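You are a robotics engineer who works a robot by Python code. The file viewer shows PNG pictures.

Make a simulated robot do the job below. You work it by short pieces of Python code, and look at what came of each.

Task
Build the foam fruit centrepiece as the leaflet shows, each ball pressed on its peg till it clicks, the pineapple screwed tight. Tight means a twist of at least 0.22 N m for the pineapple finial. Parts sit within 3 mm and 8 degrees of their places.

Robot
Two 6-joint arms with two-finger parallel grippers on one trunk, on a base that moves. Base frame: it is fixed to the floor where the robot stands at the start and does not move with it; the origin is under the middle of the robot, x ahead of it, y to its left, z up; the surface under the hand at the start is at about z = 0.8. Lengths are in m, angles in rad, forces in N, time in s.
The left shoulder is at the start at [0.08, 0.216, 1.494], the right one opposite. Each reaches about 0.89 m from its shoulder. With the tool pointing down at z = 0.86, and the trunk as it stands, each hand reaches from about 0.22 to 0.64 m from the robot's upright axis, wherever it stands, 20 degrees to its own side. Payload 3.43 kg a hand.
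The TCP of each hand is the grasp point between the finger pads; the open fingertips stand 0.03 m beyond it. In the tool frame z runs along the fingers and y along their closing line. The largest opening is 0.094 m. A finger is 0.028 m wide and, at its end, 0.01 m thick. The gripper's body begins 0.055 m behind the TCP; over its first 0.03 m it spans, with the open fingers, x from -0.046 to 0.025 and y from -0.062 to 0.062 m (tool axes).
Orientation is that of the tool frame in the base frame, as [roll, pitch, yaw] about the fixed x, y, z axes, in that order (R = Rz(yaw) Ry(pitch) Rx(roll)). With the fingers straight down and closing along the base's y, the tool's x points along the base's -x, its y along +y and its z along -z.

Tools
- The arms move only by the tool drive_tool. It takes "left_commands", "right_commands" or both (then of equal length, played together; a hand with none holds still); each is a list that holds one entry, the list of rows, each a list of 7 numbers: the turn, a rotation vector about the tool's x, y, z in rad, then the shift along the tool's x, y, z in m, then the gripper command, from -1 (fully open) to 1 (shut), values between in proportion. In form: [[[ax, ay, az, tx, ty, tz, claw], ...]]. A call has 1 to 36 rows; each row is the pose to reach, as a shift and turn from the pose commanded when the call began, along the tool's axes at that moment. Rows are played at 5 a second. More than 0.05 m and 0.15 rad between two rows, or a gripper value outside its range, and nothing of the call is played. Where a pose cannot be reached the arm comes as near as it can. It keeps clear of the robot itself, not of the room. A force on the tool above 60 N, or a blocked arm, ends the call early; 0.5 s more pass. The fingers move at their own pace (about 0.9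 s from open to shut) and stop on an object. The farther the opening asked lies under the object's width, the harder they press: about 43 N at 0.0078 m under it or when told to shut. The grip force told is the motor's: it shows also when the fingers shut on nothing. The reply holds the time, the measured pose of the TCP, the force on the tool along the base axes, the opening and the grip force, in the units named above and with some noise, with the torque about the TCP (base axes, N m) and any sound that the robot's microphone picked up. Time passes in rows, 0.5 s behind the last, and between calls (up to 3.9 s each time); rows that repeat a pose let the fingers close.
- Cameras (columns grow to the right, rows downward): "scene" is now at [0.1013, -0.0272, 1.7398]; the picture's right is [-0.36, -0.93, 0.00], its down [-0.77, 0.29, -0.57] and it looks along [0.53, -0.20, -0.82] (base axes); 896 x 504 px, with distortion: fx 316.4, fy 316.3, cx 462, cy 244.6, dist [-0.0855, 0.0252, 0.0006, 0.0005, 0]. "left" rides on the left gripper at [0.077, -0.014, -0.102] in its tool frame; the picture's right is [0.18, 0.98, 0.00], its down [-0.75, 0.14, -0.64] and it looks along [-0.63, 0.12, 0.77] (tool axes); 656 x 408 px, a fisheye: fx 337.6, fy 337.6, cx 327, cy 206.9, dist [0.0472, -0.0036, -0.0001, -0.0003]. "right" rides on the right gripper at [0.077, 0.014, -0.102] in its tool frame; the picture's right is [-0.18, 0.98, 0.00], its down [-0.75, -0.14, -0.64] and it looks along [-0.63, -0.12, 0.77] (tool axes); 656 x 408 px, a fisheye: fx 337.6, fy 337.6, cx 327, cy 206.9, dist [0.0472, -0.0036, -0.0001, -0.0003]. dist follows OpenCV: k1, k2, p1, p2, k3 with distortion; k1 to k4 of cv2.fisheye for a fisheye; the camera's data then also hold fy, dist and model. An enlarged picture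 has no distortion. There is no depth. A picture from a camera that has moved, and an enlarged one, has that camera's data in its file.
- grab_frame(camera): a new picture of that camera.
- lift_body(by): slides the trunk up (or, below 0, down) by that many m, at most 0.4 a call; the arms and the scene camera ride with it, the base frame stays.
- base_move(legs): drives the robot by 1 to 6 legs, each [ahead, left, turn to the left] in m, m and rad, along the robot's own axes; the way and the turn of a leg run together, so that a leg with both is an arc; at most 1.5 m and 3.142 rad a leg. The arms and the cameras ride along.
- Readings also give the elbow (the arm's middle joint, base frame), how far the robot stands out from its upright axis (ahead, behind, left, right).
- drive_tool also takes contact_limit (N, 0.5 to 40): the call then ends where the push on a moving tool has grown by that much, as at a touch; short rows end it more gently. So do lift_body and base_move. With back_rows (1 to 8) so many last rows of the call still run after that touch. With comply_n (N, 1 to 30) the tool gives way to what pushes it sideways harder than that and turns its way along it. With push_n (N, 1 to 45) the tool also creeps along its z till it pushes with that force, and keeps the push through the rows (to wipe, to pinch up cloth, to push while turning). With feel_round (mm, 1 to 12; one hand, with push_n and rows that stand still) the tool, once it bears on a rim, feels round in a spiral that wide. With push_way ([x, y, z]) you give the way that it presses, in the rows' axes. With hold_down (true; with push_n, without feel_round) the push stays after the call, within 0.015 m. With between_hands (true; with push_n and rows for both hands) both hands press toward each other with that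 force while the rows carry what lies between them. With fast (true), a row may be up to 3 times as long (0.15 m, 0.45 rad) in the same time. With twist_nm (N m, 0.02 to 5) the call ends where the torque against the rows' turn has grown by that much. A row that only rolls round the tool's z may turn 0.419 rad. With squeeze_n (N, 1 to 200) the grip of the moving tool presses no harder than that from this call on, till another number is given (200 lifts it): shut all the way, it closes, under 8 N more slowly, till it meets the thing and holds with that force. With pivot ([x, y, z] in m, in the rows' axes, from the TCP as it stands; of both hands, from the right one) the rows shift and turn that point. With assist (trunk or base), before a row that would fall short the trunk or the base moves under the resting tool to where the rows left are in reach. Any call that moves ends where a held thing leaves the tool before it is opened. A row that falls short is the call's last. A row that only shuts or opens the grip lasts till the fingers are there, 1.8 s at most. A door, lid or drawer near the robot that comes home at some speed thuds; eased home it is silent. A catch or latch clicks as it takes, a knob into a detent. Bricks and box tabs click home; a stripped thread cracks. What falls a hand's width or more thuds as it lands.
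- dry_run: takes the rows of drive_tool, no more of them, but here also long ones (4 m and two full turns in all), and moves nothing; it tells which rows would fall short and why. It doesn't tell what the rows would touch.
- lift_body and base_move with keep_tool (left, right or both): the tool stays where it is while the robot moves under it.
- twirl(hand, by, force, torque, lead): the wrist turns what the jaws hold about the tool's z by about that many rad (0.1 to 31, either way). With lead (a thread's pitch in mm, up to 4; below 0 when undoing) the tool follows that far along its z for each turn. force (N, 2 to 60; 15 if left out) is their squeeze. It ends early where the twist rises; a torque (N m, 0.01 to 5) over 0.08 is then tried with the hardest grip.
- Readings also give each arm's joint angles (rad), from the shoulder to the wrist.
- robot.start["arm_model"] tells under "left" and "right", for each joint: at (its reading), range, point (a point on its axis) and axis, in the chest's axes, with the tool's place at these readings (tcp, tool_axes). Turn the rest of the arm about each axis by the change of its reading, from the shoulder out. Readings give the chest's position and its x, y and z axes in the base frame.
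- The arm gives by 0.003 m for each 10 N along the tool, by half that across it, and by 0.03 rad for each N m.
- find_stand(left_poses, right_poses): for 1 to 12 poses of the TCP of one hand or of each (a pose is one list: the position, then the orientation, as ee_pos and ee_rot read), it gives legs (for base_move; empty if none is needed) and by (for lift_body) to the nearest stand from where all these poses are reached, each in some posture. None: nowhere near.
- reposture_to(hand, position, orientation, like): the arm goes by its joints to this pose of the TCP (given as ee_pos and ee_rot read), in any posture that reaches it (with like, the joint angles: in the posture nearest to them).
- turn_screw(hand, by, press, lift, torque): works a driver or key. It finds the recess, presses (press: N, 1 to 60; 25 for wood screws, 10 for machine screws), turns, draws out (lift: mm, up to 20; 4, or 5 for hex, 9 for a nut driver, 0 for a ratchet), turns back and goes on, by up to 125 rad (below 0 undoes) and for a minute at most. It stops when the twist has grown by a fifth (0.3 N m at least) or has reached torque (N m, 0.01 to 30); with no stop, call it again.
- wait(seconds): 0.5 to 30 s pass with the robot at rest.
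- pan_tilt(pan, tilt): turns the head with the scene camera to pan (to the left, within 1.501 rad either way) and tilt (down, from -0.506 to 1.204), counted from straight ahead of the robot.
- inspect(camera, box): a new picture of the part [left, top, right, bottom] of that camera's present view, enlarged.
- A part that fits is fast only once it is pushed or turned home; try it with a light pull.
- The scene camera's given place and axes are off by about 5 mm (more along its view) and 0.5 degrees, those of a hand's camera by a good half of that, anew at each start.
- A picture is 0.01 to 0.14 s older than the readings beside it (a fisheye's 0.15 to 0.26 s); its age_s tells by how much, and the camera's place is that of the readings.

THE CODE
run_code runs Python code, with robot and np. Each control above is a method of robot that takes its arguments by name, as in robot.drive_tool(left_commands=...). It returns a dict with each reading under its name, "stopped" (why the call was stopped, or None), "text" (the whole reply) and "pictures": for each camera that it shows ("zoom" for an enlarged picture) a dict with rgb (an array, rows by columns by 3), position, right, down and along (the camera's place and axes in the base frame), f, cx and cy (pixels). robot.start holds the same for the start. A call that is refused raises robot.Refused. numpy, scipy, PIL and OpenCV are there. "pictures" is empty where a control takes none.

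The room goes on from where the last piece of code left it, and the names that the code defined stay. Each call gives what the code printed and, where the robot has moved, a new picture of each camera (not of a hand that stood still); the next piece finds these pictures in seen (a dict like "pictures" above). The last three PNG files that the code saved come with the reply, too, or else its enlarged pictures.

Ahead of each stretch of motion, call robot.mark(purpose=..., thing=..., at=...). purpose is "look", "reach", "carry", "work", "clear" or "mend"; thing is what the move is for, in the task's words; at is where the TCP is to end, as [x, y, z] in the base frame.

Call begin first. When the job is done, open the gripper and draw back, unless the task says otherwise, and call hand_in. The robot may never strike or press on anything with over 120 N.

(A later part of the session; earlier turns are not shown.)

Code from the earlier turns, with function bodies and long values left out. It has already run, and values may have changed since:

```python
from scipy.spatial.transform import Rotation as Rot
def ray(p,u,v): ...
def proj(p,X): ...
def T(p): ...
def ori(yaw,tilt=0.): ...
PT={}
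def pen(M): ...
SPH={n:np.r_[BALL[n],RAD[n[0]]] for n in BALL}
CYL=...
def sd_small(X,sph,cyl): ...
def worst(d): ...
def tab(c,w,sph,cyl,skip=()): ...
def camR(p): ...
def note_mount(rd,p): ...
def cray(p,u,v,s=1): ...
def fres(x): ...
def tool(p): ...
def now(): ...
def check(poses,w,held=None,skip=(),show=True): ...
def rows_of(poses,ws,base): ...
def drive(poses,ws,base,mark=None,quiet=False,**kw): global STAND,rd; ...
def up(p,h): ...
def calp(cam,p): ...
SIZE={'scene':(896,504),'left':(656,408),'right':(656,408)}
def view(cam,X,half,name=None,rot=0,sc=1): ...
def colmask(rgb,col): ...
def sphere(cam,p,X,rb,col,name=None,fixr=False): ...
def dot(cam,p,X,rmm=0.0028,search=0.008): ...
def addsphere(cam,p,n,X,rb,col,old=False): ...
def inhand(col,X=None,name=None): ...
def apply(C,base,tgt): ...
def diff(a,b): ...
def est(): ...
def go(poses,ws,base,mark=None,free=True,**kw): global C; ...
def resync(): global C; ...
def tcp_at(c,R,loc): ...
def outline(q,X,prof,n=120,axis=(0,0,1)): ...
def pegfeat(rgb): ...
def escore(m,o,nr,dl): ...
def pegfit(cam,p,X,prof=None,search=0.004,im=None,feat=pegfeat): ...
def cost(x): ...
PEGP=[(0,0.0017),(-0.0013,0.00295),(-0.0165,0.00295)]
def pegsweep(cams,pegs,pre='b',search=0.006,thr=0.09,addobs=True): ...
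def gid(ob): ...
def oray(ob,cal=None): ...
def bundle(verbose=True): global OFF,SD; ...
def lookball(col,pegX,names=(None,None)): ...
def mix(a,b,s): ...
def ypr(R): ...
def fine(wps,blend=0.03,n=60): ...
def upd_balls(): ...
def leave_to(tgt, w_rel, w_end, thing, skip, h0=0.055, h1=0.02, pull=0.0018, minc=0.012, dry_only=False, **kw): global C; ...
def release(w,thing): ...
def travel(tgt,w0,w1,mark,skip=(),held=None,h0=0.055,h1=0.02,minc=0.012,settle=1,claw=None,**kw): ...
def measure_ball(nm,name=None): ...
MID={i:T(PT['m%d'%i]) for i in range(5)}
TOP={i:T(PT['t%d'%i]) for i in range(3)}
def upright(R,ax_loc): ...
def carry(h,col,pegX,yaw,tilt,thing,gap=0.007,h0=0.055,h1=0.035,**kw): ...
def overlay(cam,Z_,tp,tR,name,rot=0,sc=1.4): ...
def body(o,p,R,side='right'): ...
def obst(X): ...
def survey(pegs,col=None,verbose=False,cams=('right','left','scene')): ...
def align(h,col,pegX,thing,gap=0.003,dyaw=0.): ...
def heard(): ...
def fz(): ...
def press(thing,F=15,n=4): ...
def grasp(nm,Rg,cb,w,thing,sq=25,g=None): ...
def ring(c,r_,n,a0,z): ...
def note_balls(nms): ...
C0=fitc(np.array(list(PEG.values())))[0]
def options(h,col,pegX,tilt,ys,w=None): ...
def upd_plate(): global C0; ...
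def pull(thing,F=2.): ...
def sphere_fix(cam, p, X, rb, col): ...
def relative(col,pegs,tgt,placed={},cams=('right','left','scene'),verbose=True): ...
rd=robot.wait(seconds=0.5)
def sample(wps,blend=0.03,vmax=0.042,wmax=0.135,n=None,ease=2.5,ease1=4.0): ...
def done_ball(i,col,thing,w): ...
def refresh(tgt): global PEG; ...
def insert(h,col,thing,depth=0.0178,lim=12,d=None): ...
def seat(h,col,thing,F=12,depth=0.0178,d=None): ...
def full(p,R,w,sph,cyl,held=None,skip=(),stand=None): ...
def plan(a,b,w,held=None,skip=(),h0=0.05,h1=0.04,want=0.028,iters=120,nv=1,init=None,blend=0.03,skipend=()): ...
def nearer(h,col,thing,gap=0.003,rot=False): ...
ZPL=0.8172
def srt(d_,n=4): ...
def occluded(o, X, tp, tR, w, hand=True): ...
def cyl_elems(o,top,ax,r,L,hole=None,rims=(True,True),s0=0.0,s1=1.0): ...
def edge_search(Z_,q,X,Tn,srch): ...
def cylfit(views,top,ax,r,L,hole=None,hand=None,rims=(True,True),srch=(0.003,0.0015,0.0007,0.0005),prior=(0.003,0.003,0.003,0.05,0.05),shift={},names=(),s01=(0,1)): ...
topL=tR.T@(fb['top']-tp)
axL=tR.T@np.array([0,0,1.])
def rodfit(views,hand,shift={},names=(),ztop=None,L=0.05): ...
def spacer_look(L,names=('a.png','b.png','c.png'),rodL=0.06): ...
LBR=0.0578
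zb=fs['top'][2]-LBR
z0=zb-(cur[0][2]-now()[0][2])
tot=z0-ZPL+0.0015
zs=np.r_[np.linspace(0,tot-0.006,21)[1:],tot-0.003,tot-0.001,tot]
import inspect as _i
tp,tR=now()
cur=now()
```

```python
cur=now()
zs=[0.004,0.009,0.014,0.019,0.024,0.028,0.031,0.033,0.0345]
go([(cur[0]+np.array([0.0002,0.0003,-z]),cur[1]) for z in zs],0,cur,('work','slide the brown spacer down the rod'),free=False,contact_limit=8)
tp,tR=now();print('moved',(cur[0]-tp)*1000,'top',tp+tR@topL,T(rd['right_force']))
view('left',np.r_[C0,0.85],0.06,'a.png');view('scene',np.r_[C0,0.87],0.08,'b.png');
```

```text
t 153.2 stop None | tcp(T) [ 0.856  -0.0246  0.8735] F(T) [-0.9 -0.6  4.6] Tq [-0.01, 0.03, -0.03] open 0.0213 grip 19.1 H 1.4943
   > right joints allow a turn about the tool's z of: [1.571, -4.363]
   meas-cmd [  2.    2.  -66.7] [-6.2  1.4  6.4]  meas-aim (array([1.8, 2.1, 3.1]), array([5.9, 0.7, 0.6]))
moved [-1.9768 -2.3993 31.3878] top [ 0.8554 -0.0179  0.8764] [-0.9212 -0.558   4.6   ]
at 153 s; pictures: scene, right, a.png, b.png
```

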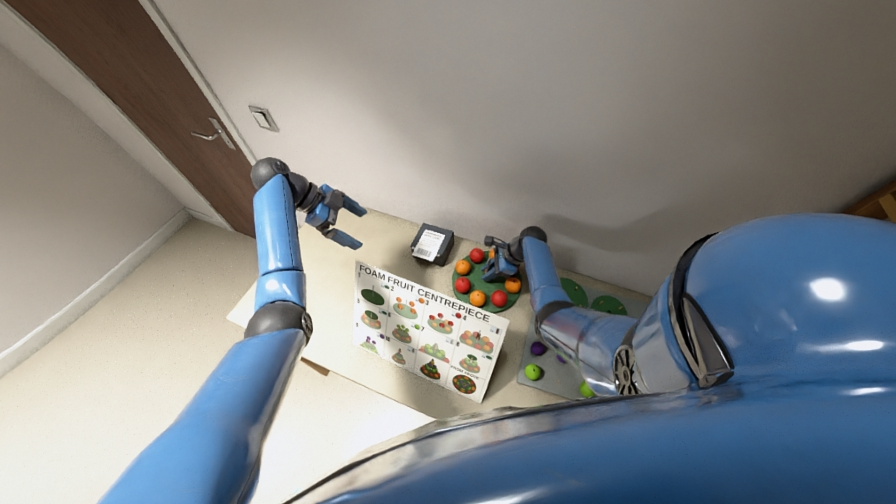

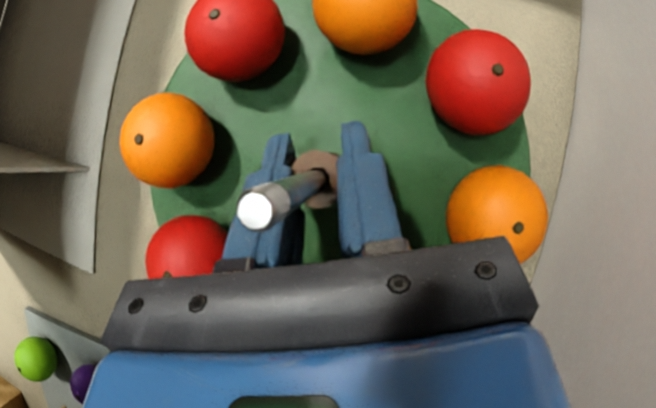

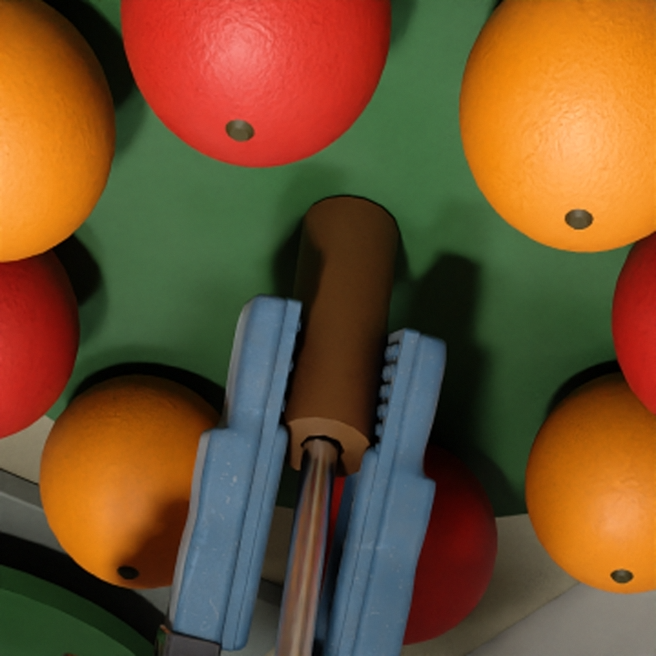

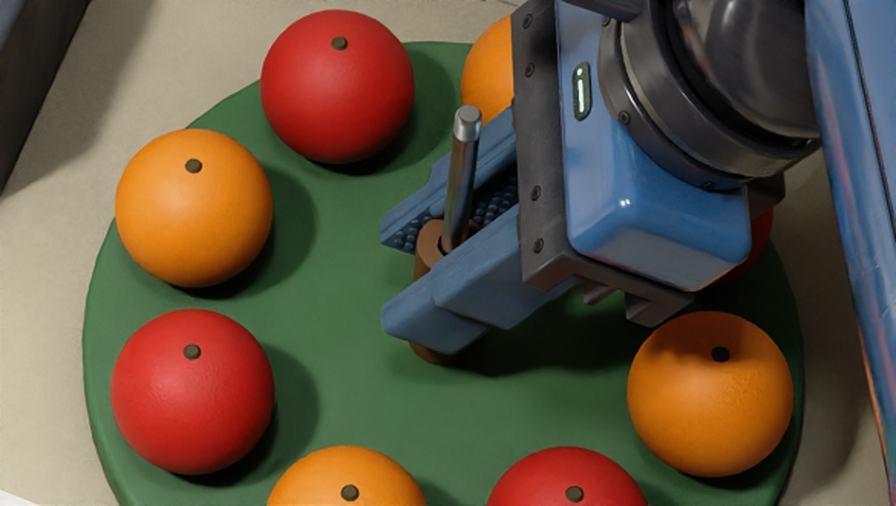

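```python
print(MID,TOP,PT['mh'],PT['th'])
CYL['brown']=[C0[0],C0[1],0.0113,0.81,0.875]
mh=PT['mh']
for yaw in (3,75,-69):
  for tl in (0,-8,8):
    R_=ori(np.radians(yaw),np.radians(tl));d=np.array([np.cos(np.radians(yaw)),np.sin(np.radians(yaw)),0])
    pg=np.r_[mh[:2],0.832+0.032]+0.043*d
    R2=ori(np.radians(yaw-4.5),np.radians(tl));d2=np.array([np.cos(np.radians(yaw-4.5)),np.sin(np.radians(yaw-4.5)),0]);pp=np.r_[C0,0.883+0.032]+0.043*d2
    print(yaw,tl,srt(full(pg,R_,0.084,SPH,CYL,skip=('mid','midp'))),srt(full(pp,R2,0.084,SPH,CYL)))
```

```text
{0: array([ 0.8158, -0.2767,  0.8487]), 1: array([ 0.8558, -0.326 ,  0.8481]), 2: array([ 0.915 , -0.3032,  0.848 ]), 3: array([ 0.9113, -0.2397,  0.8487]), 4: array([ 0.8501, -0.2236,  0.8491])} {0: array([ 0.8411, -0.4192,  0.8496]), 1: array([ 0.8972, -0.4481,  0.8484]), 2: array([ 0.894 , -0.3859,  0.8486])} [ 0.8133 -0.4129  0.8322] [ 0.7975 -0.5572  0.8321]
3 0 [(-0.001, 'f:topp'), (0.01, 'f:top'), (0.072, 'h:pine'), (0.074, 'f:pine')] [(0.036, 'h:rod'), (0.039, 'leaf'), (0.048, 'f:B1'), (0.048, 'f:B7')]
3 -8 [(0.0, 'f:topp'), (0.007, 'f:top'), (0.072, 'h:pine'), (0.073, 'h:topp')] [(0.038, 'wall'), (0.043, 'h:rod'), (0.046, 'f:B1'), (0.046, 'f:B7')]
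3 8 [(-0.002, 'f:topp'), (0.007, 'f:top'), (0.072, 'h:pine'), (0.074, 'f:pine')] [(0.022, 'leaf'), (0.028, 'h:rod'), (0.051, 'f:B1'), (0.051, 'f:B7')]
75 0 [(-0.022, 'f:topp'), (0.01, 'f:top'), (0.073, 'f:white'), (0.08, 'h:midp')] [(0.032, 'leaf'), (0.036, 'h:rod'), (0.051, 'f:brown'), (0.055, 'f:B1')]
75 -8 [(-0.018, 'f:topp'), (0.007, 'f:top'), (0.073, 'f:white'), (0.073, 'h:midp')] [(0.043, 'h:rod'), (0.05, 'f:brown'), (0.053, 'leaf'), (0.055, 'f:rod')]
75 8 [(-0.018, 'f:topp'), (0.007, 'f:top'), (0.074, 'f:white'), (0.076, 'h:topp')] [(0.019, 'leaf'), (0.028, 'h:rod'), (0.053, 'f:brown'), (0.055, 'f:rod')]
-69 0 [(-0.022, 'f:topp'), (-0.013, 'f:g4'), (0.01, 'f:top'), (0.058, 'h:pine')] [(0.024, 'leaf'), (0.036, 'h:rod'), (0.051, 'f:brown'), (0.055, 'f:B7')]
-69 -8 [(-0.021, 'f:topp'), (-0.011, 'f:g4'), (0.007, 'f:top'), (0.048, 'h:pine')] [(0.032, 'leaf'), (0.043, 'h:rod'), (0.05, 'f:brown'), (0.055, 'f:rod')]
-69 8 [(-0.025, 'f:topp'), (-0.017, 'f:g4'), (0.007, 'f:top'), (0.066, 'h:pine')] [(0.018, 'leaf'), (0.028, 'h:rod'), (0.053, 'f:brown'), (0.055, 'f:rod')]
at 153 s; pictures: none, as the robot has not moved
```

```python
mh=T(PT['mh']);th=T(PT['th']);print(mh,th)
for yaw in (3,75,-69):
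  for tl in (0,-8):
    R_=ori(np.radians(yaw),np.radians(tl));d=np.array([np.cos(np.radians(yaw)),np.sin(np.radians(yaw)),0])
    pg=np.r_[mh[:2],0.832+0.032]+0.043*d
    print(yaw,tl,srt(full(pg,R_,0.084,SPH,CYL,skip=('mid','midp'))))
view('scene',mh,0.16,'a.png');view('left',mh,0.14,'b.png');
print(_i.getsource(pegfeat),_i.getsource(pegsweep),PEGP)
```

```text
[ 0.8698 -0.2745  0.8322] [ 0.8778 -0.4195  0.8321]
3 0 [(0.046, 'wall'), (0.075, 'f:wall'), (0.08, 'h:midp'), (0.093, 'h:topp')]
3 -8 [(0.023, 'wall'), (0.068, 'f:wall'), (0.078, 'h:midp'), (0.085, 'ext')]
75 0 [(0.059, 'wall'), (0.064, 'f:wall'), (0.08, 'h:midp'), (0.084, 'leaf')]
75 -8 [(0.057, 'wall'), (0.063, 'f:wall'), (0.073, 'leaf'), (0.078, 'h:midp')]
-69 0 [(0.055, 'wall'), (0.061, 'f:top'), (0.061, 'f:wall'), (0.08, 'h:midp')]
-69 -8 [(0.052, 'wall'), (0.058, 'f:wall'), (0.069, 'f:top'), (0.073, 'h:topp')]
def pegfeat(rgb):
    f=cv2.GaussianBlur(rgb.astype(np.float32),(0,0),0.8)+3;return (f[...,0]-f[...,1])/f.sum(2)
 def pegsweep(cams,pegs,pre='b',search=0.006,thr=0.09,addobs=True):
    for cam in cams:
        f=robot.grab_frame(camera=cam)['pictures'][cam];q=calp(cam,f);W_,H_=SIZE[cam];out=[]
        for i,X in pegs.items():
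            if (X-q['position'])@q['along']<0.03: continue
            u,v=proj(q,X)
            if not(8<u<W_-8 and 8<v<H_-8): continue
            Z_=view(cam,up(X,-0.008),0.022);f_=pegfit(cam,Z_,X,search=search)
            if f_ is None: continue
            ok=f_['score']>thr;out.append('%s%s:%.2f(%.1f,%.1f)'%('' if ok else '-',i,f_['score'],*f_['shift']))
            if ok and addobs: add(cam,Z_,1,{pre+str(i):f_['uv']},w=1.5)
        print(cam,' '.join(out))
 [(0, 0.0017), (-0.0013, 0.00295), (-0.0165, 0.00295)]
at 153 s; pictures: a.png, b.png
```

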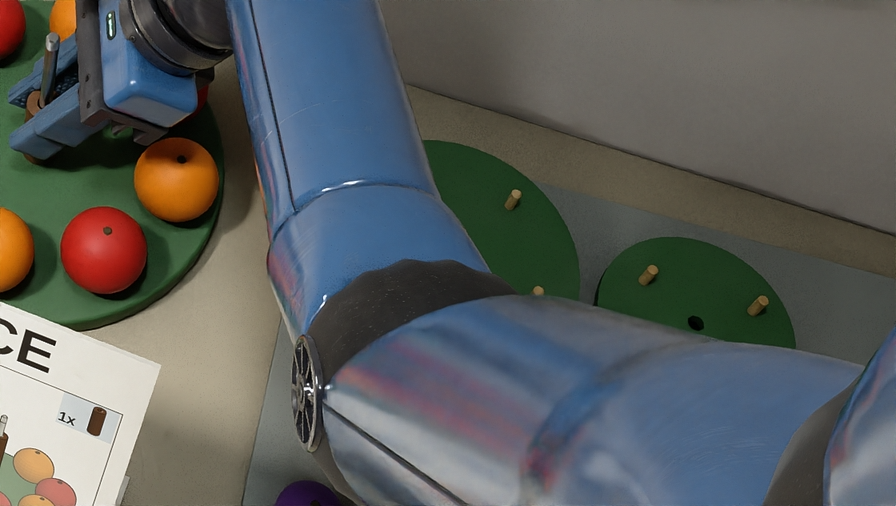

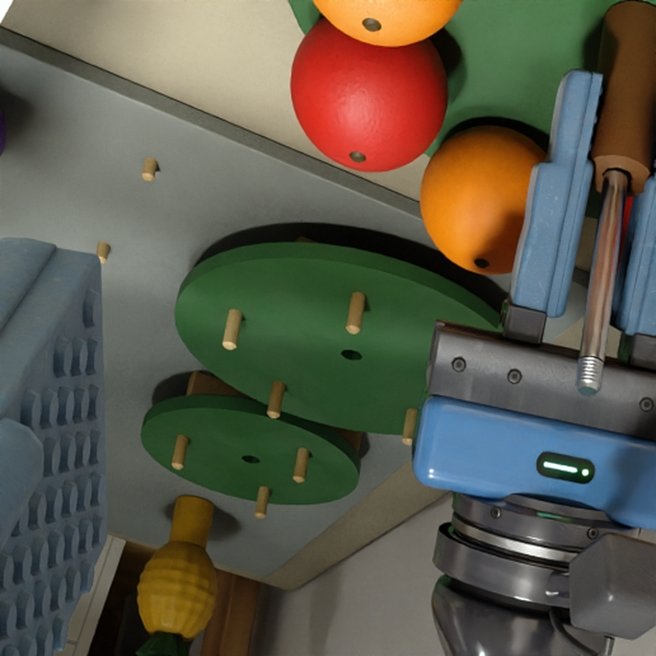

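```python
mid_=(MID[2]+MID[3])/2;dv=MID[3]-MID[2];ym=np.arctan2(-dv[0],dv[1]);print(mid_,np.degrees(ym),np.linalg.norm(dv))
Rm=ori(ym,0);pre=(np.r_[mid_[:2],0.832+0.032+0.035],Rm)
def path_out(e):
    A1=(e[0]-0.07*e[1][:,2],e[1])
    V=(np.array([0.895,-0.17,0.955]),ori(np.radians(-30),np.radians(-14)))
    return [e,A1,V,(up(pre[0],0.025),Rm),pre]
W_=path_out(now());P_=sample(W_);n=len(P_);ws=np.interp(np.arange(n),[0,3,n-4,n],[0.036,0.036,0.086,0.086])
print(n);check(fine(W_),np.interp(np.linspace(0,n,60),np.arange(n),ws))
```

```text
[ 0.9132 -0.2714  0.8483] 3.3485797219806672 0.06364339885905602
16
clear (0.015, 'f:brown') [(0.015, 'f:brown'), (0.015, 'f:brown'), (0.015, 'f:brown'), (0.015, 'f:brown'), (0.019, 'f:brown')]
at 153 s; pictures: none, as the robot has not moved
```

```python
release(0.036,'brown spacer')
e=est();W_=path_out(e);P_=sample(W_);n=len(P_);ws=np.interp(np.arange(n),[0,3,n-4,n],[0.036,0.036,0.086,0.086])
go(P_+[P_[-1]]*2,np.r_[ws,0.086,0.086],e,('reach','middle tier'))
view('right',mh,0.1,'a.png');view('left',mh,0.12,'b.png');view('left',np.r_[C0,0.87],0.09,'c.png');
```

```text
meas-cmd [  1.6  -0.3 -67.9] [-8.2  3.6  5.1]  meas-aim (array([-0.5, -2.3, -1.2]), array([-2.1,  2.1, -1.3]))
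released 0.0366 [-0.3 -0.  -0.2] None
t 158.8 stop None | tcp(T) [ 0.9127 -0.271   0.8993] F(T) [ 0.2 -0.6  0.4] Tq [0.0, 0.01, 0.02] open 0.0862 grip 0.2 H 1.4934
   > right joints allow a turn about the tool's z of: [2.967, -2.967]
   meas-cmd [ 2.8 -0.4  3.3] [-10.9   1.5  -2.4]  meas-aim (array([ 0.1, -0.4, -0.9]), array([-2.4,  0.9, -4.4]))
at 159 s; pictures: scene, right, a.png, b.png, c.png
```

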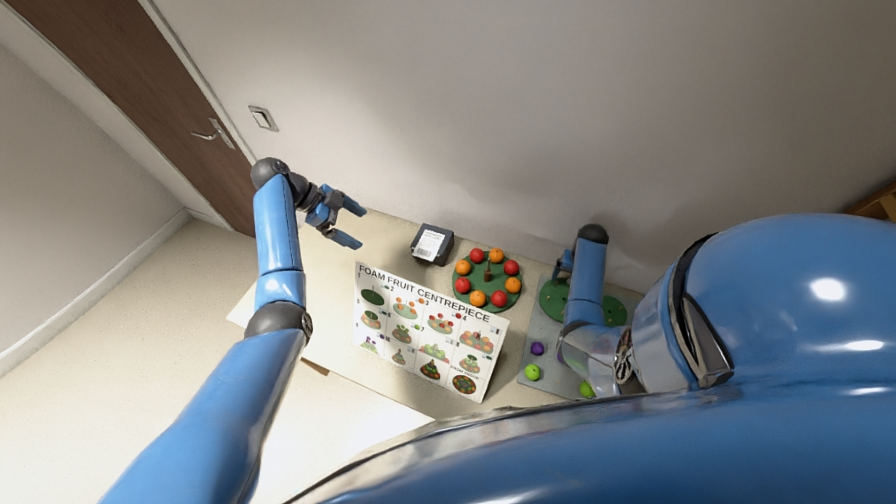

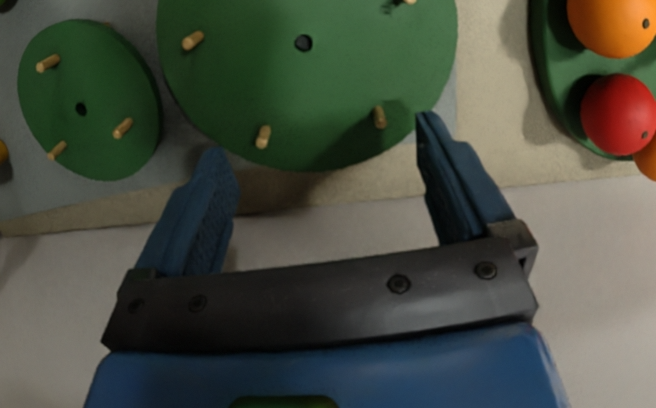

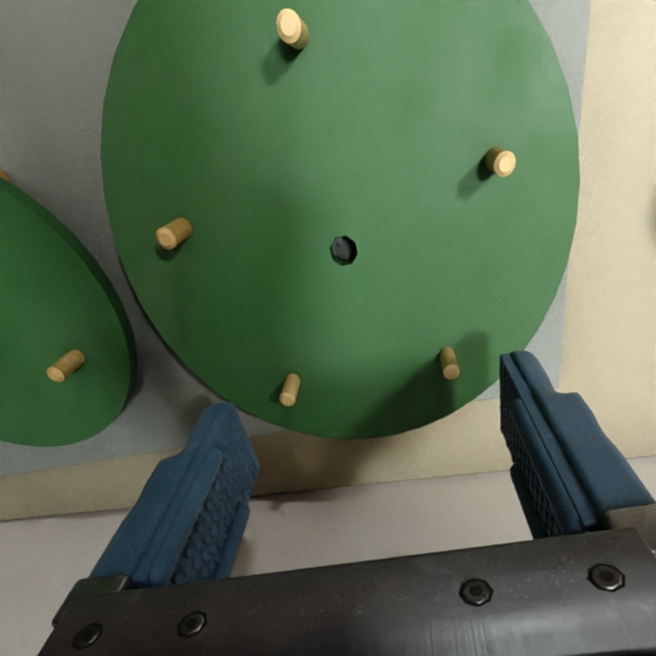

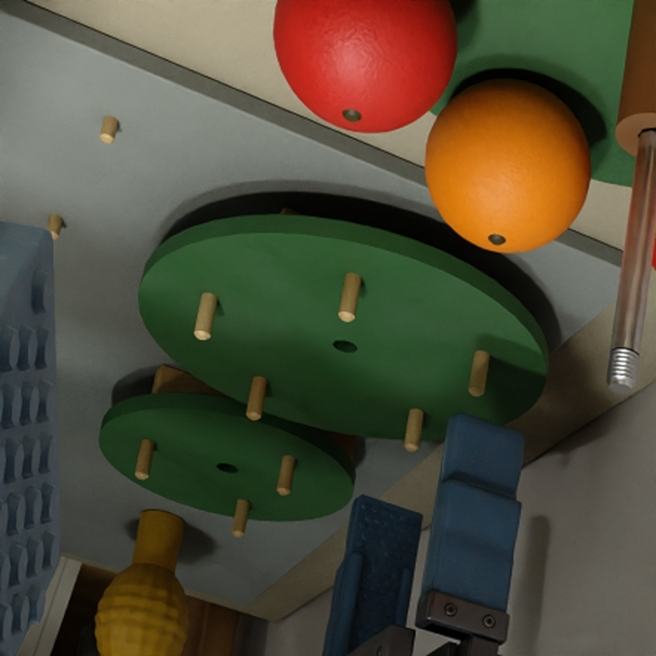

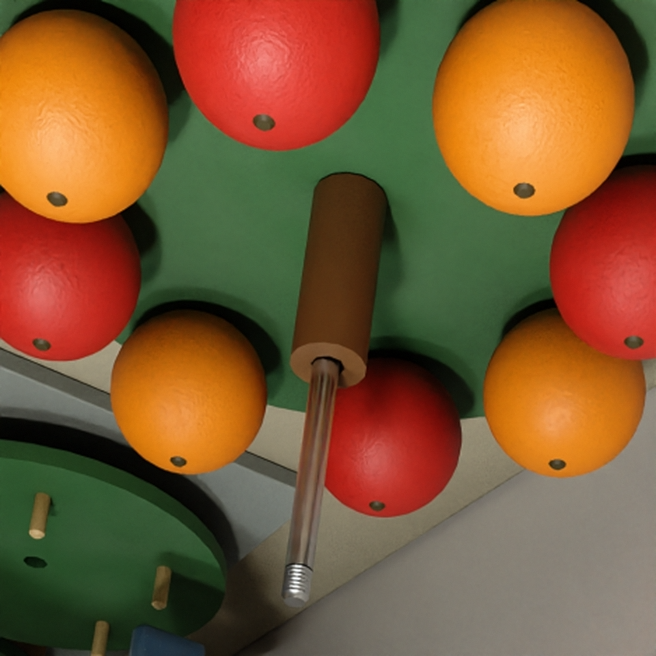

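```python
from scipy.optimize import least_squares
def tier_pts(x,n,hp=0.0165):
    # x: cx,cy,cz(top face), angle of peg 0, tilt rx, ry, peg radius
    Rt=Rot.from_rotvec([x[4],x[5],0]).as_matrix()
    return {i:x[:3]+Rt@np.array([x[6]*np.cos(x[3]+2*np.pi*i/n),x[6]*np.sin(x[3]+2*np.pi*i/n),hp]) for i in range(n)}
def tier_obs(x,n,cams=('right','left','scene'),skip=(),thr=0.085,search=0.004,names=None):
    obs=[];P_=tier_pts(x,n)
    for cam in cams:
        f=robot.grab_frame(camera=cam)['pictures'][cam];q=calp(cam,f);W_,H_=SIZE[cam];out=[]
        for i,X in P_.items():
            if (cam,i) in skip or (X-q['position'])@q['along']<0.02: continue
            u,v=proj(q,X)
            if not(-60<u<W_+60 and -60<v<H_+60): continue
            try: Z_=view(cam,up(X,-0.008),0.022);f_=pegfit(cam,Z_,X,search=search)
            except Exception as ex: continue
            if f_ is None: continue
            ok=f_['score']>thr and np.abs(f_['shift']).max()<search*1000-0.1
            out.append('%s%s:%.2f(%.1f,%.1f)'%('' if ok else '-',i,f_['score'],*f_['shift']))
            if ok: obs.append((cam,i,*ray(calp(cam,Z_),*f_['uv']),0.0003 if f_['score']>0.105 else 0.0006))
        print(cam,' '.join(out))
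    return obs
def tier_fit(x0,n,obs,prior=(0.005,0.005,0.002,0.1,0.01,0.01,0.001),sh0=None,cs={'right':0.0008,'left':0.0015,'scene':0.001}):
    cams=['right','left','scene'];s0=np.zeros(9) if sh0 is None else np.array(sh0)
    def res(y):
        P_=tier_pts(y[:7],n);P_['h']=y[:3];r_=[(y[:7]-x0)/np.array(prior)]
        for k_,c_ in enumerate(cams): r_.append((y[7+3*k_:10+3*k_]-s0[3*k_:3*k_+3])/cs[c_])
        for c_,i,o,d,sg in obs:
            k_=cams.index(c_);v=P_[i]+y[7+3*k_:10+3*k_]-o;r_.append((v-d*(v@d))/sg)
        return np.concatenate(r_)
    r_=least_squares(res,np.r_[x0,s0],x_scale=0.001,loss='soft_l1',f_scale=2);y=r_.x
    sd=np.sqrt(np.diag(np.linalg.inv(r_.jac.T@r_.jac)))
    print('tier c',y[:3].round(4),'ang',np.degrees(y[3:6]).round(2),'r',y[6].round(4),'sd',(sd[:7]*1000).round(1),'cams',(y[7:]*1000).round(1),'maxres',np.abs(res(y)).max().round(1))
    return y
xm=np.r_[mh[:2],0.832,np.radians(183.3),0,0,0.054]
obm=tier_obs(xm,5);ym_=tier_fit(xm,5,obm)
print(now())
```

```text
right 1:0.19(-0.6,-1.0) 2:0.19(-0.8,-0.8) 3:0.18(-0.7,-0.4) 4:0.17(-0.4,-0.4)
left 0:0.13(-2.1,-0.2) 1:0.14(-2.2,-0.2) 2:0.10(-1.8,-1.2) 3:0.12(-1.5,-0.4) 4:0.15(-1.7,-0.4)
scene 0:0.13(0.4,-0.0) -1:0.00(2.9,-0.8) -2:0.00(4.4,-2.1) 3:0.14(0.7,-0.6) 4:0.14(0.4,-0.3)
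tier c [ 0.8694 -0.2751  0.8315] ang [183.05   0.03   0.27] r 0.0543 sd [0.7 0.6 0.9 2.2 4.  4.  0.2] cams [-0.1  0.1 -0.5 -1.2 -0.5  0.3  0.7  0.   0.5] maxres 1.1
(array([ 0.9132, -0.2718,  0.8981]), array([[-0.9985, -0.054 , -0.0009],
       [-0.054 ,  0.9985, -0.0024],
       [ 0.001 , -0.0024, -1.    ]]))
at 159 s; pictures: 2412_zoom.png, 2414_zoom.png, 2416_zoom.png
```

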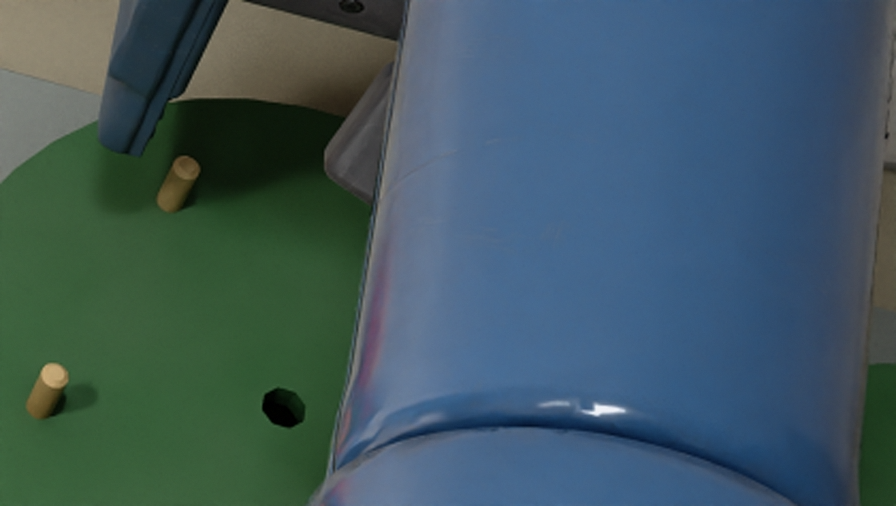

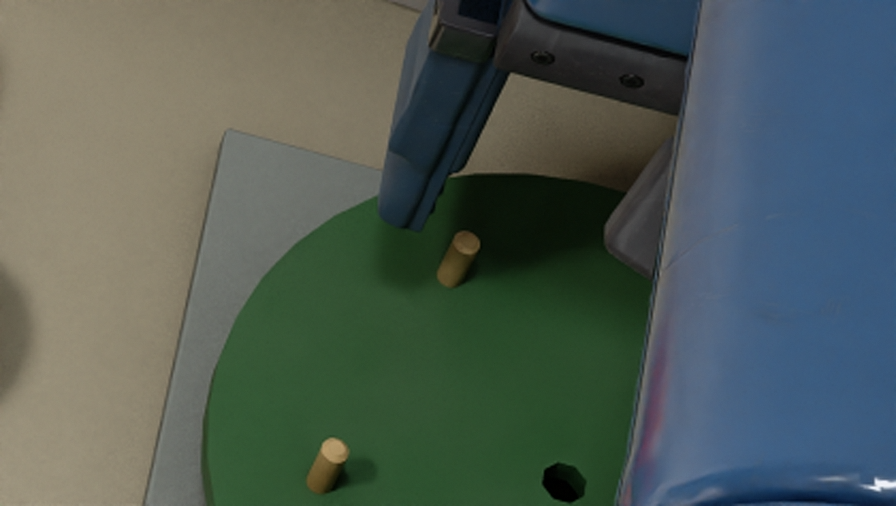

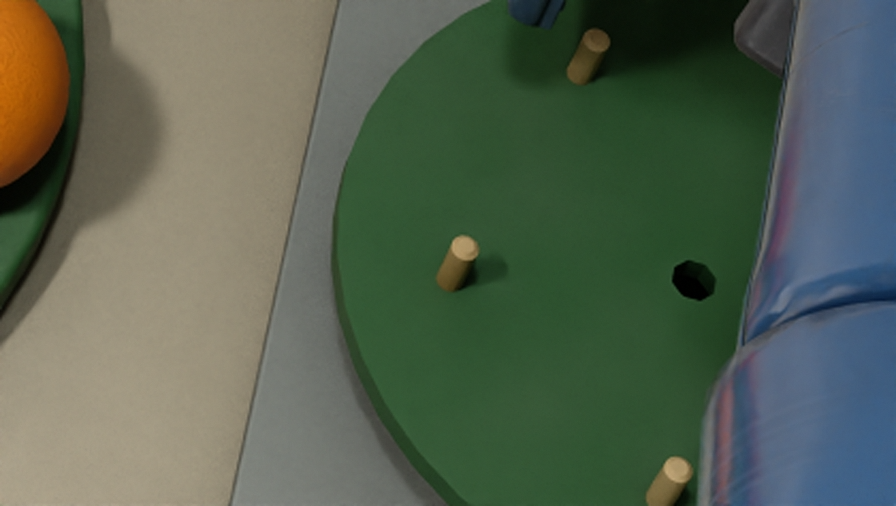

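```python
view('left',np.r_[mh[:2],0.815]+[0,-0.06,0],0.13,'a.png',rot=2,sc=1.5);view('right',np.r_[0.875,-0.37,0.82],0.08,'b.png');view('scene',np.r_[0.875,-0.33,0.82],0.1,'c.png');
```

```text
at 159 s; pictures: a.png, b.png, c.png
```

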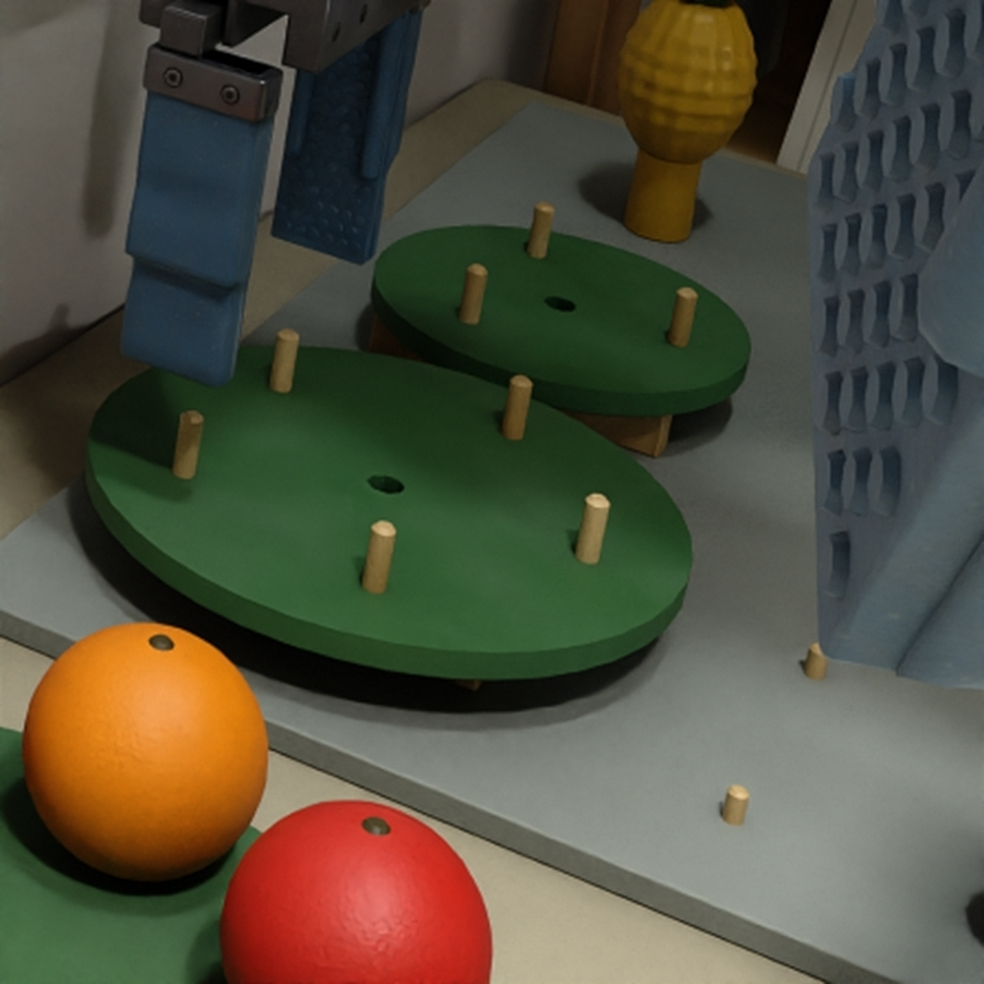

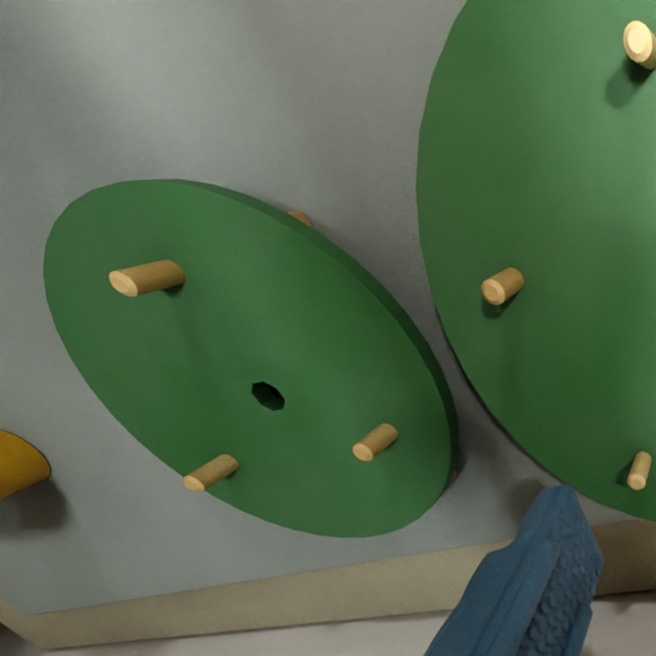

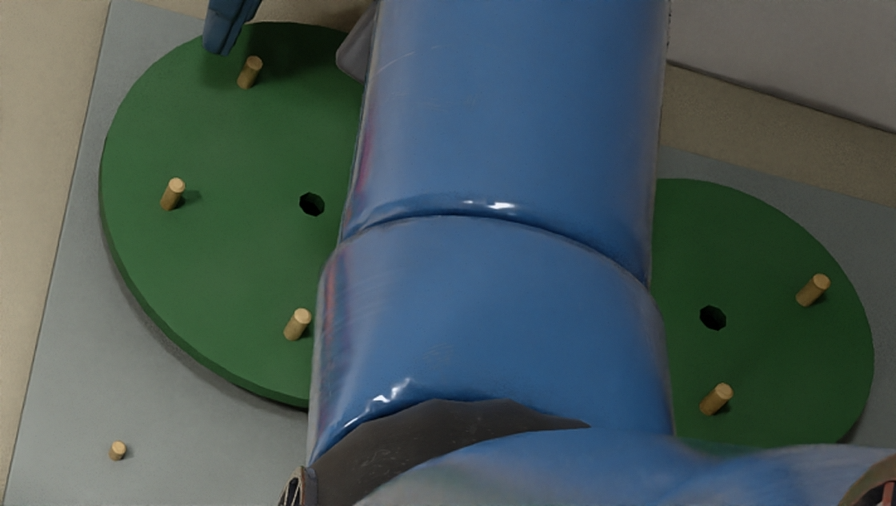

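```python
Pm=tier_pts(ym_[:7],5);mid_=(Pm[2]+Pm[3])/2+ym_[7:10];Rm=ori(ym_[3]-np.pi,0);ztop=ym_[2]+ym_[9]
cur=now();pg=np.r_[mid_[:2],ztop+0.0305]
path=sample([cur,(pg,Rm)],vmax=0.02)
go(path+[path[-1]],0.084,cur,('reach','middle tier'),free=False,contact_limit=4)
print(now(),pg)
view('left',np.r_[pg[:2],0.84],0.05,'a.png',rot=2);view('right',np.r_[pg[:2],0.84],0.06,'b.png');
```

```text
t 160.9 stop None | tcp(T) [ 0.9133 -0.2722  0.8619] F(T) [0.3 0.1 0.6] Tq [-0.03, 0.02, 0.02] open 0.0846 grip 0.1 H 1.4934
   > right joints allow a turn about the tool's z of: [2.967, -2.967]
   meas-cmd [2.6 1.9 4.3] [-12.2  -1.5  -3.5]  meas-aim (array([-0.1,  2.7,  1. ]), array([-1.3, -3.1, -1.1]))
(array([ 0.9131, -0.27  ,  0.8625]), array([[-0.9986, -0.052 ,  0.0031],
       [-0.052 ,  0.9986, -0.0013],
       [-0.003 , -0.0015, -1.    ]])) [ 0.9132 -0.2727  0.8615]
at 161 s; pictures: scene, right, a.png, b.png
```

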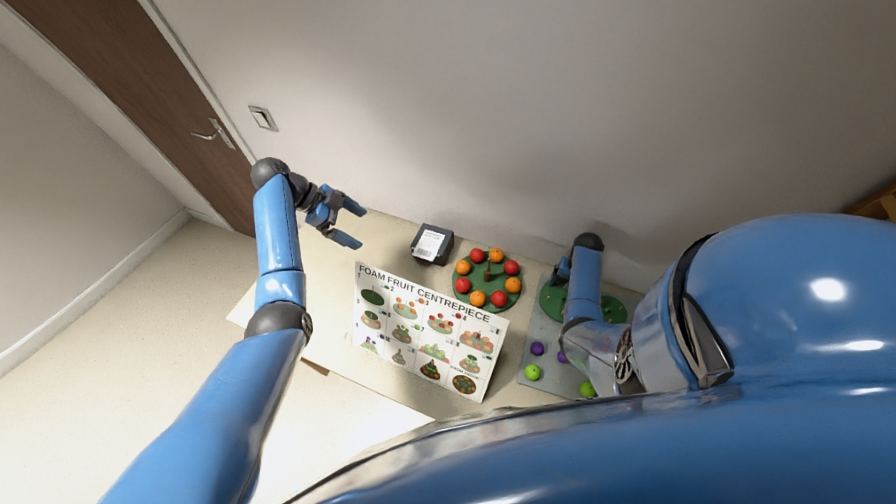

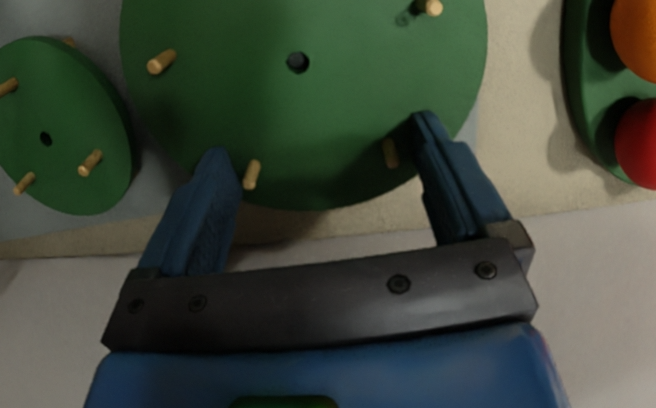

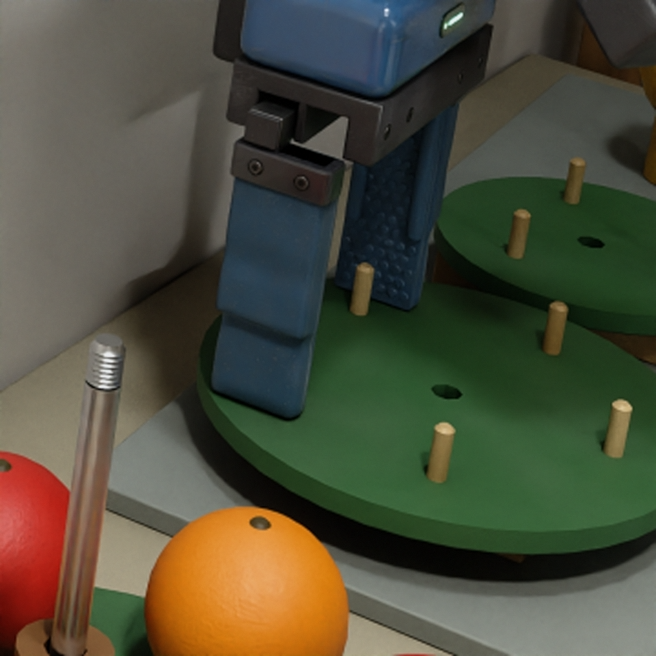

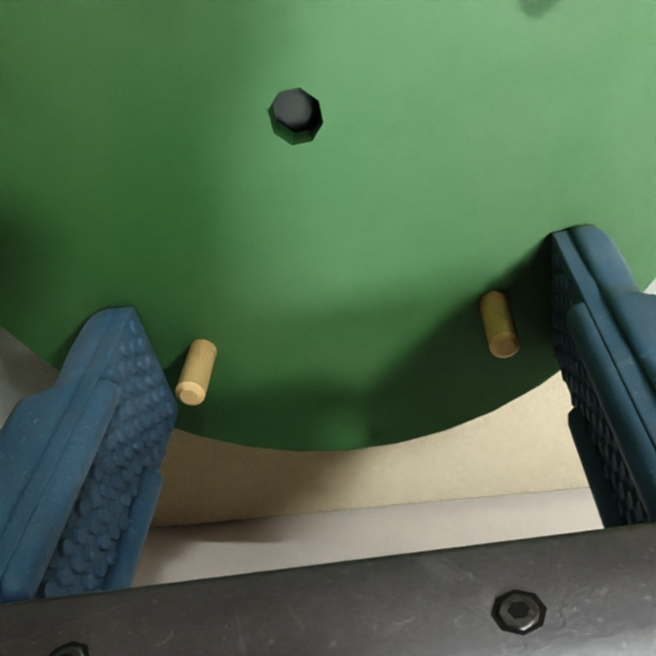

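```python
cur=now();p1=cur[0]+[0,-0.002,-0.0009]
go([(p1,cur[1])]*3,[0.078,0,0],cur,('reach','middle tier'),free=False,squeeze_n=40)
print(now())
obm2=tier_obs(ym_[:7],5,skip=[('left',3),('scene',3)]);ym2=tier_fit(ym_[:7],5,obm2,sh0=ym_[7:])
view('left',np.r_[pg[:2],0.84],0.05,'a.png',rot=2);view('right',np.r_[pg[:2],0.84],0.06,'b.png');
```

```text
t 162.0 stop None | tcp(T) [ 0.9123 -0.2724  0.863 ] F(T) [1.4 0.9 3.2] Tq [-0.06, 0.02, 0.06] open 0.0682 grip 42.8 H 1.4935
   > right joints allow a turn about the tool's z of: [2.967, -2.967]
   meas-cmd [2.3 1.  4.9] [-11.3  -4.    0.2]  meas-aim (array([-0.3, -0.9,  0.5]), array([ 0.9, -2.4,  3.8]))
(array([ 0.9128, -0.2729,  0.8621]), array([[-0.9984, -0.0558,  0.0055],
       [-0.0558,  0.9984, -0.0005],
       [-0.0055, -0.0008, -1.    ]]))
right 1:0.18(-0.5,-0.3) 2:0.15(-0.3,-0.0) 3:0.15(-0.2,0.1) 4:0.15(-0.0,-0.5)
left 0:0.13(-1.8,0.1) 1:0.14(-1.8,0.2) 2:0.09(-1.4,-0.7) 4:0.15(-1.9,0.0)
scene 0:0.13(0.8,-0.3) -1:0.00(-1.1,1.3) -2:0.00(0.0,1.4) 4:0.14(0.9,-0.3)
tier c [ 0.869  -0.2755  0.8321] ang [183.11   0.07   0.38] r 0.0543 sd [0.7 0.6 0.8 2.5 4.2 5.2 0.3] cams [ 0.   0.2 -0.2 -1.2 -0.2 -0.2  0.5 -0.2  0.4] maxres 0.9
at 162 s; pictures: scene, right, a.png, b.png
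```

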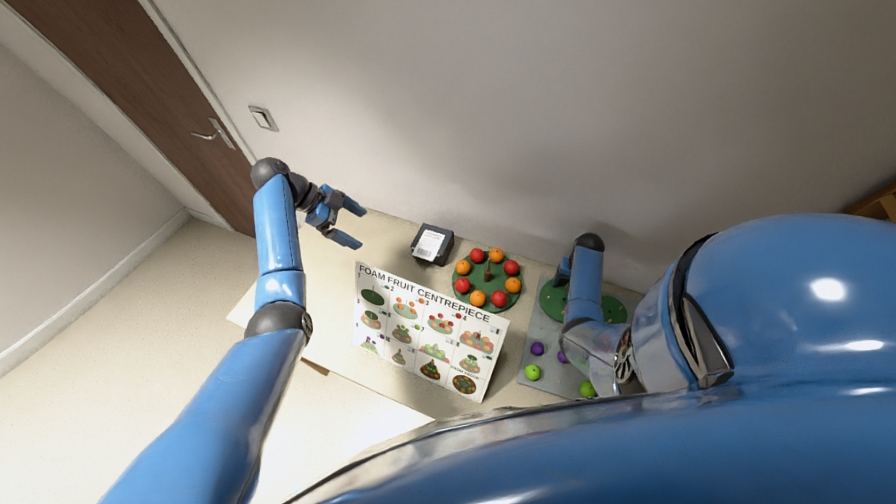

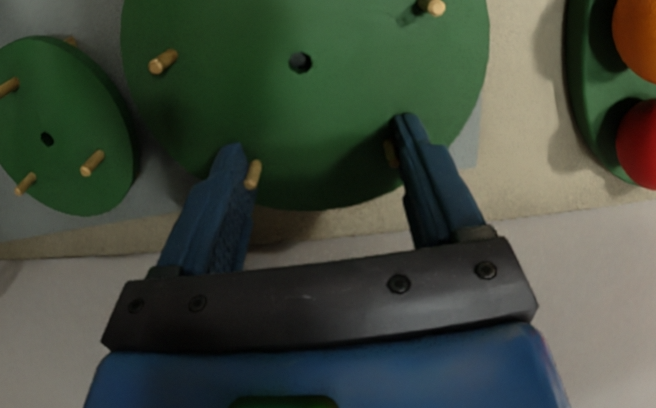

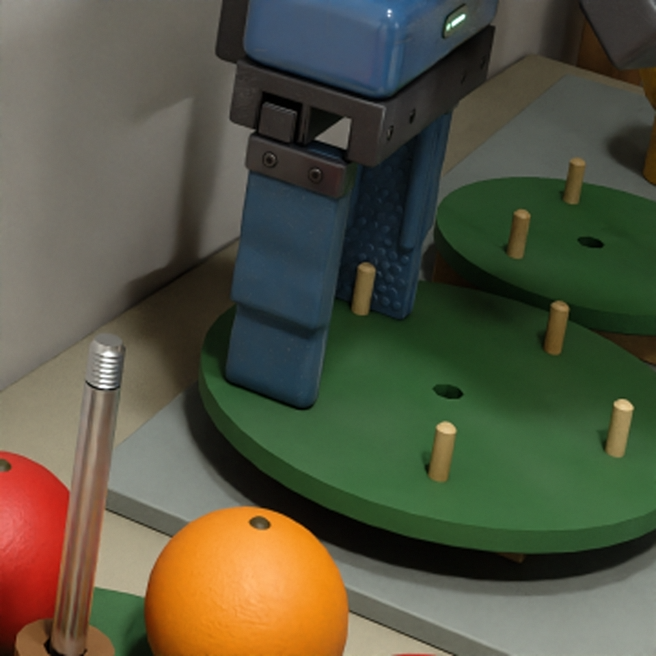

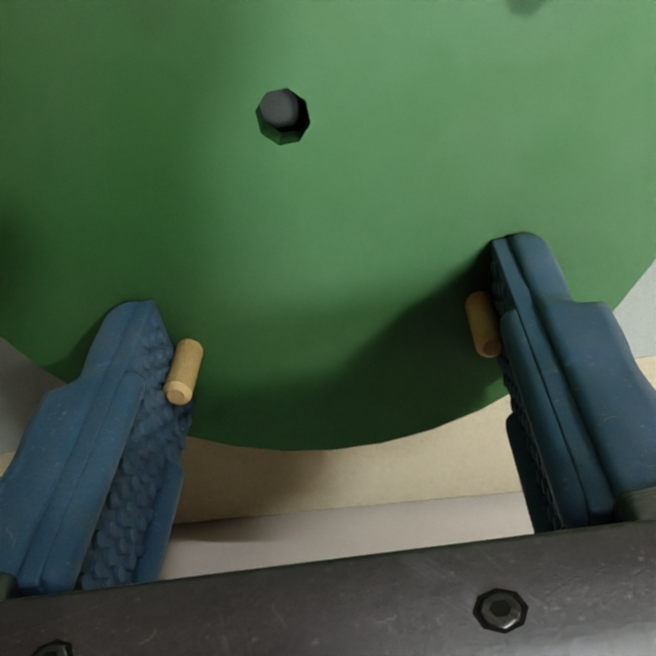

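```python
cur=now();cL=cur[1].T@(ym2[:3]+ym2[7:10]-cur[0]);print('hole in tool',cL)
go([(up(cur[0],z),cur[1]) for z in(0.002,0.007,0.015,0.022,0.026,0.026,0.026)],0,cur,('carry','middle tier'),free=False)
tp,tR=now();x1=ym2[:7].copy();x1[:3]=tp+tR@cL
ob=tier_obs(x1,5,skip=[('left',3),('scene',3)],search=0.005);y1=tier_fit(x1,5,ob,prior=(0.003,0.003,0.003,0.05,0.08,0.08,0.0002),sh0=ym2[7:]);print(fz(),tR.T@(y1[:3]+y1[7:10]-tp))
view('left',y1[:3],0.09,'a.png',rot=2);view('right',np.r_[pg[:2],0.86],0.06,'b.png');
```

```text
hole in tool [0.0441 0.     0.0299]
t 163.5 stop None | tcp(T) [ 0.9126 -0.2735  0.8875] F(T) [ 0.3  0.2 -0.9] Tq [-0.04, -0.04, 0.0] open 0.0682 grip 43.1 H 1.4934
   > right joints allow a turn about the tool's z of: [2.967, -2.967]
   meas-cmd [2.6 0.3 2.2] [-9.1 -1.9  0.8]  meas-aim (array([ 0.4, -1. , -2.7]), array([2.3, 2. , 0.5]))
right 1:0.18(0.0,-0.1) 2:0.15(0.1,0.0) 3:0.15(-0.0,0.1) 4:0.16(0.0,-0.1)
left 0:0.13(-2.1,1.0) 1:0.14(-2.1,0.8) 2:0.09(-1.8,0.3) 4:0.15(-2.1,0.9)
scene -0:0.07(0.6,-0.1) -1:0.01(-4.7,-3.9) -2:0.00(0.9,4.8) 4:0.15(1.0,-0.3)
tier c [ 0.8691 -0.2767  0.8558] ang [183.15   0.2    0.57] r 0.0543 sd [0.7 0.6 0.8 2.6 4.5 5.8 0.2] cams [ 0.1  0.4 -0.3 -1.4 -0.6  0.6  0.4 -0.4  0.3] maxres 0.5
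[-0.1296  0.2319 -0.78  ] [0.0441 0.     0.0298]
at 164 s; pictures: scene, right, a.png, b.png
```

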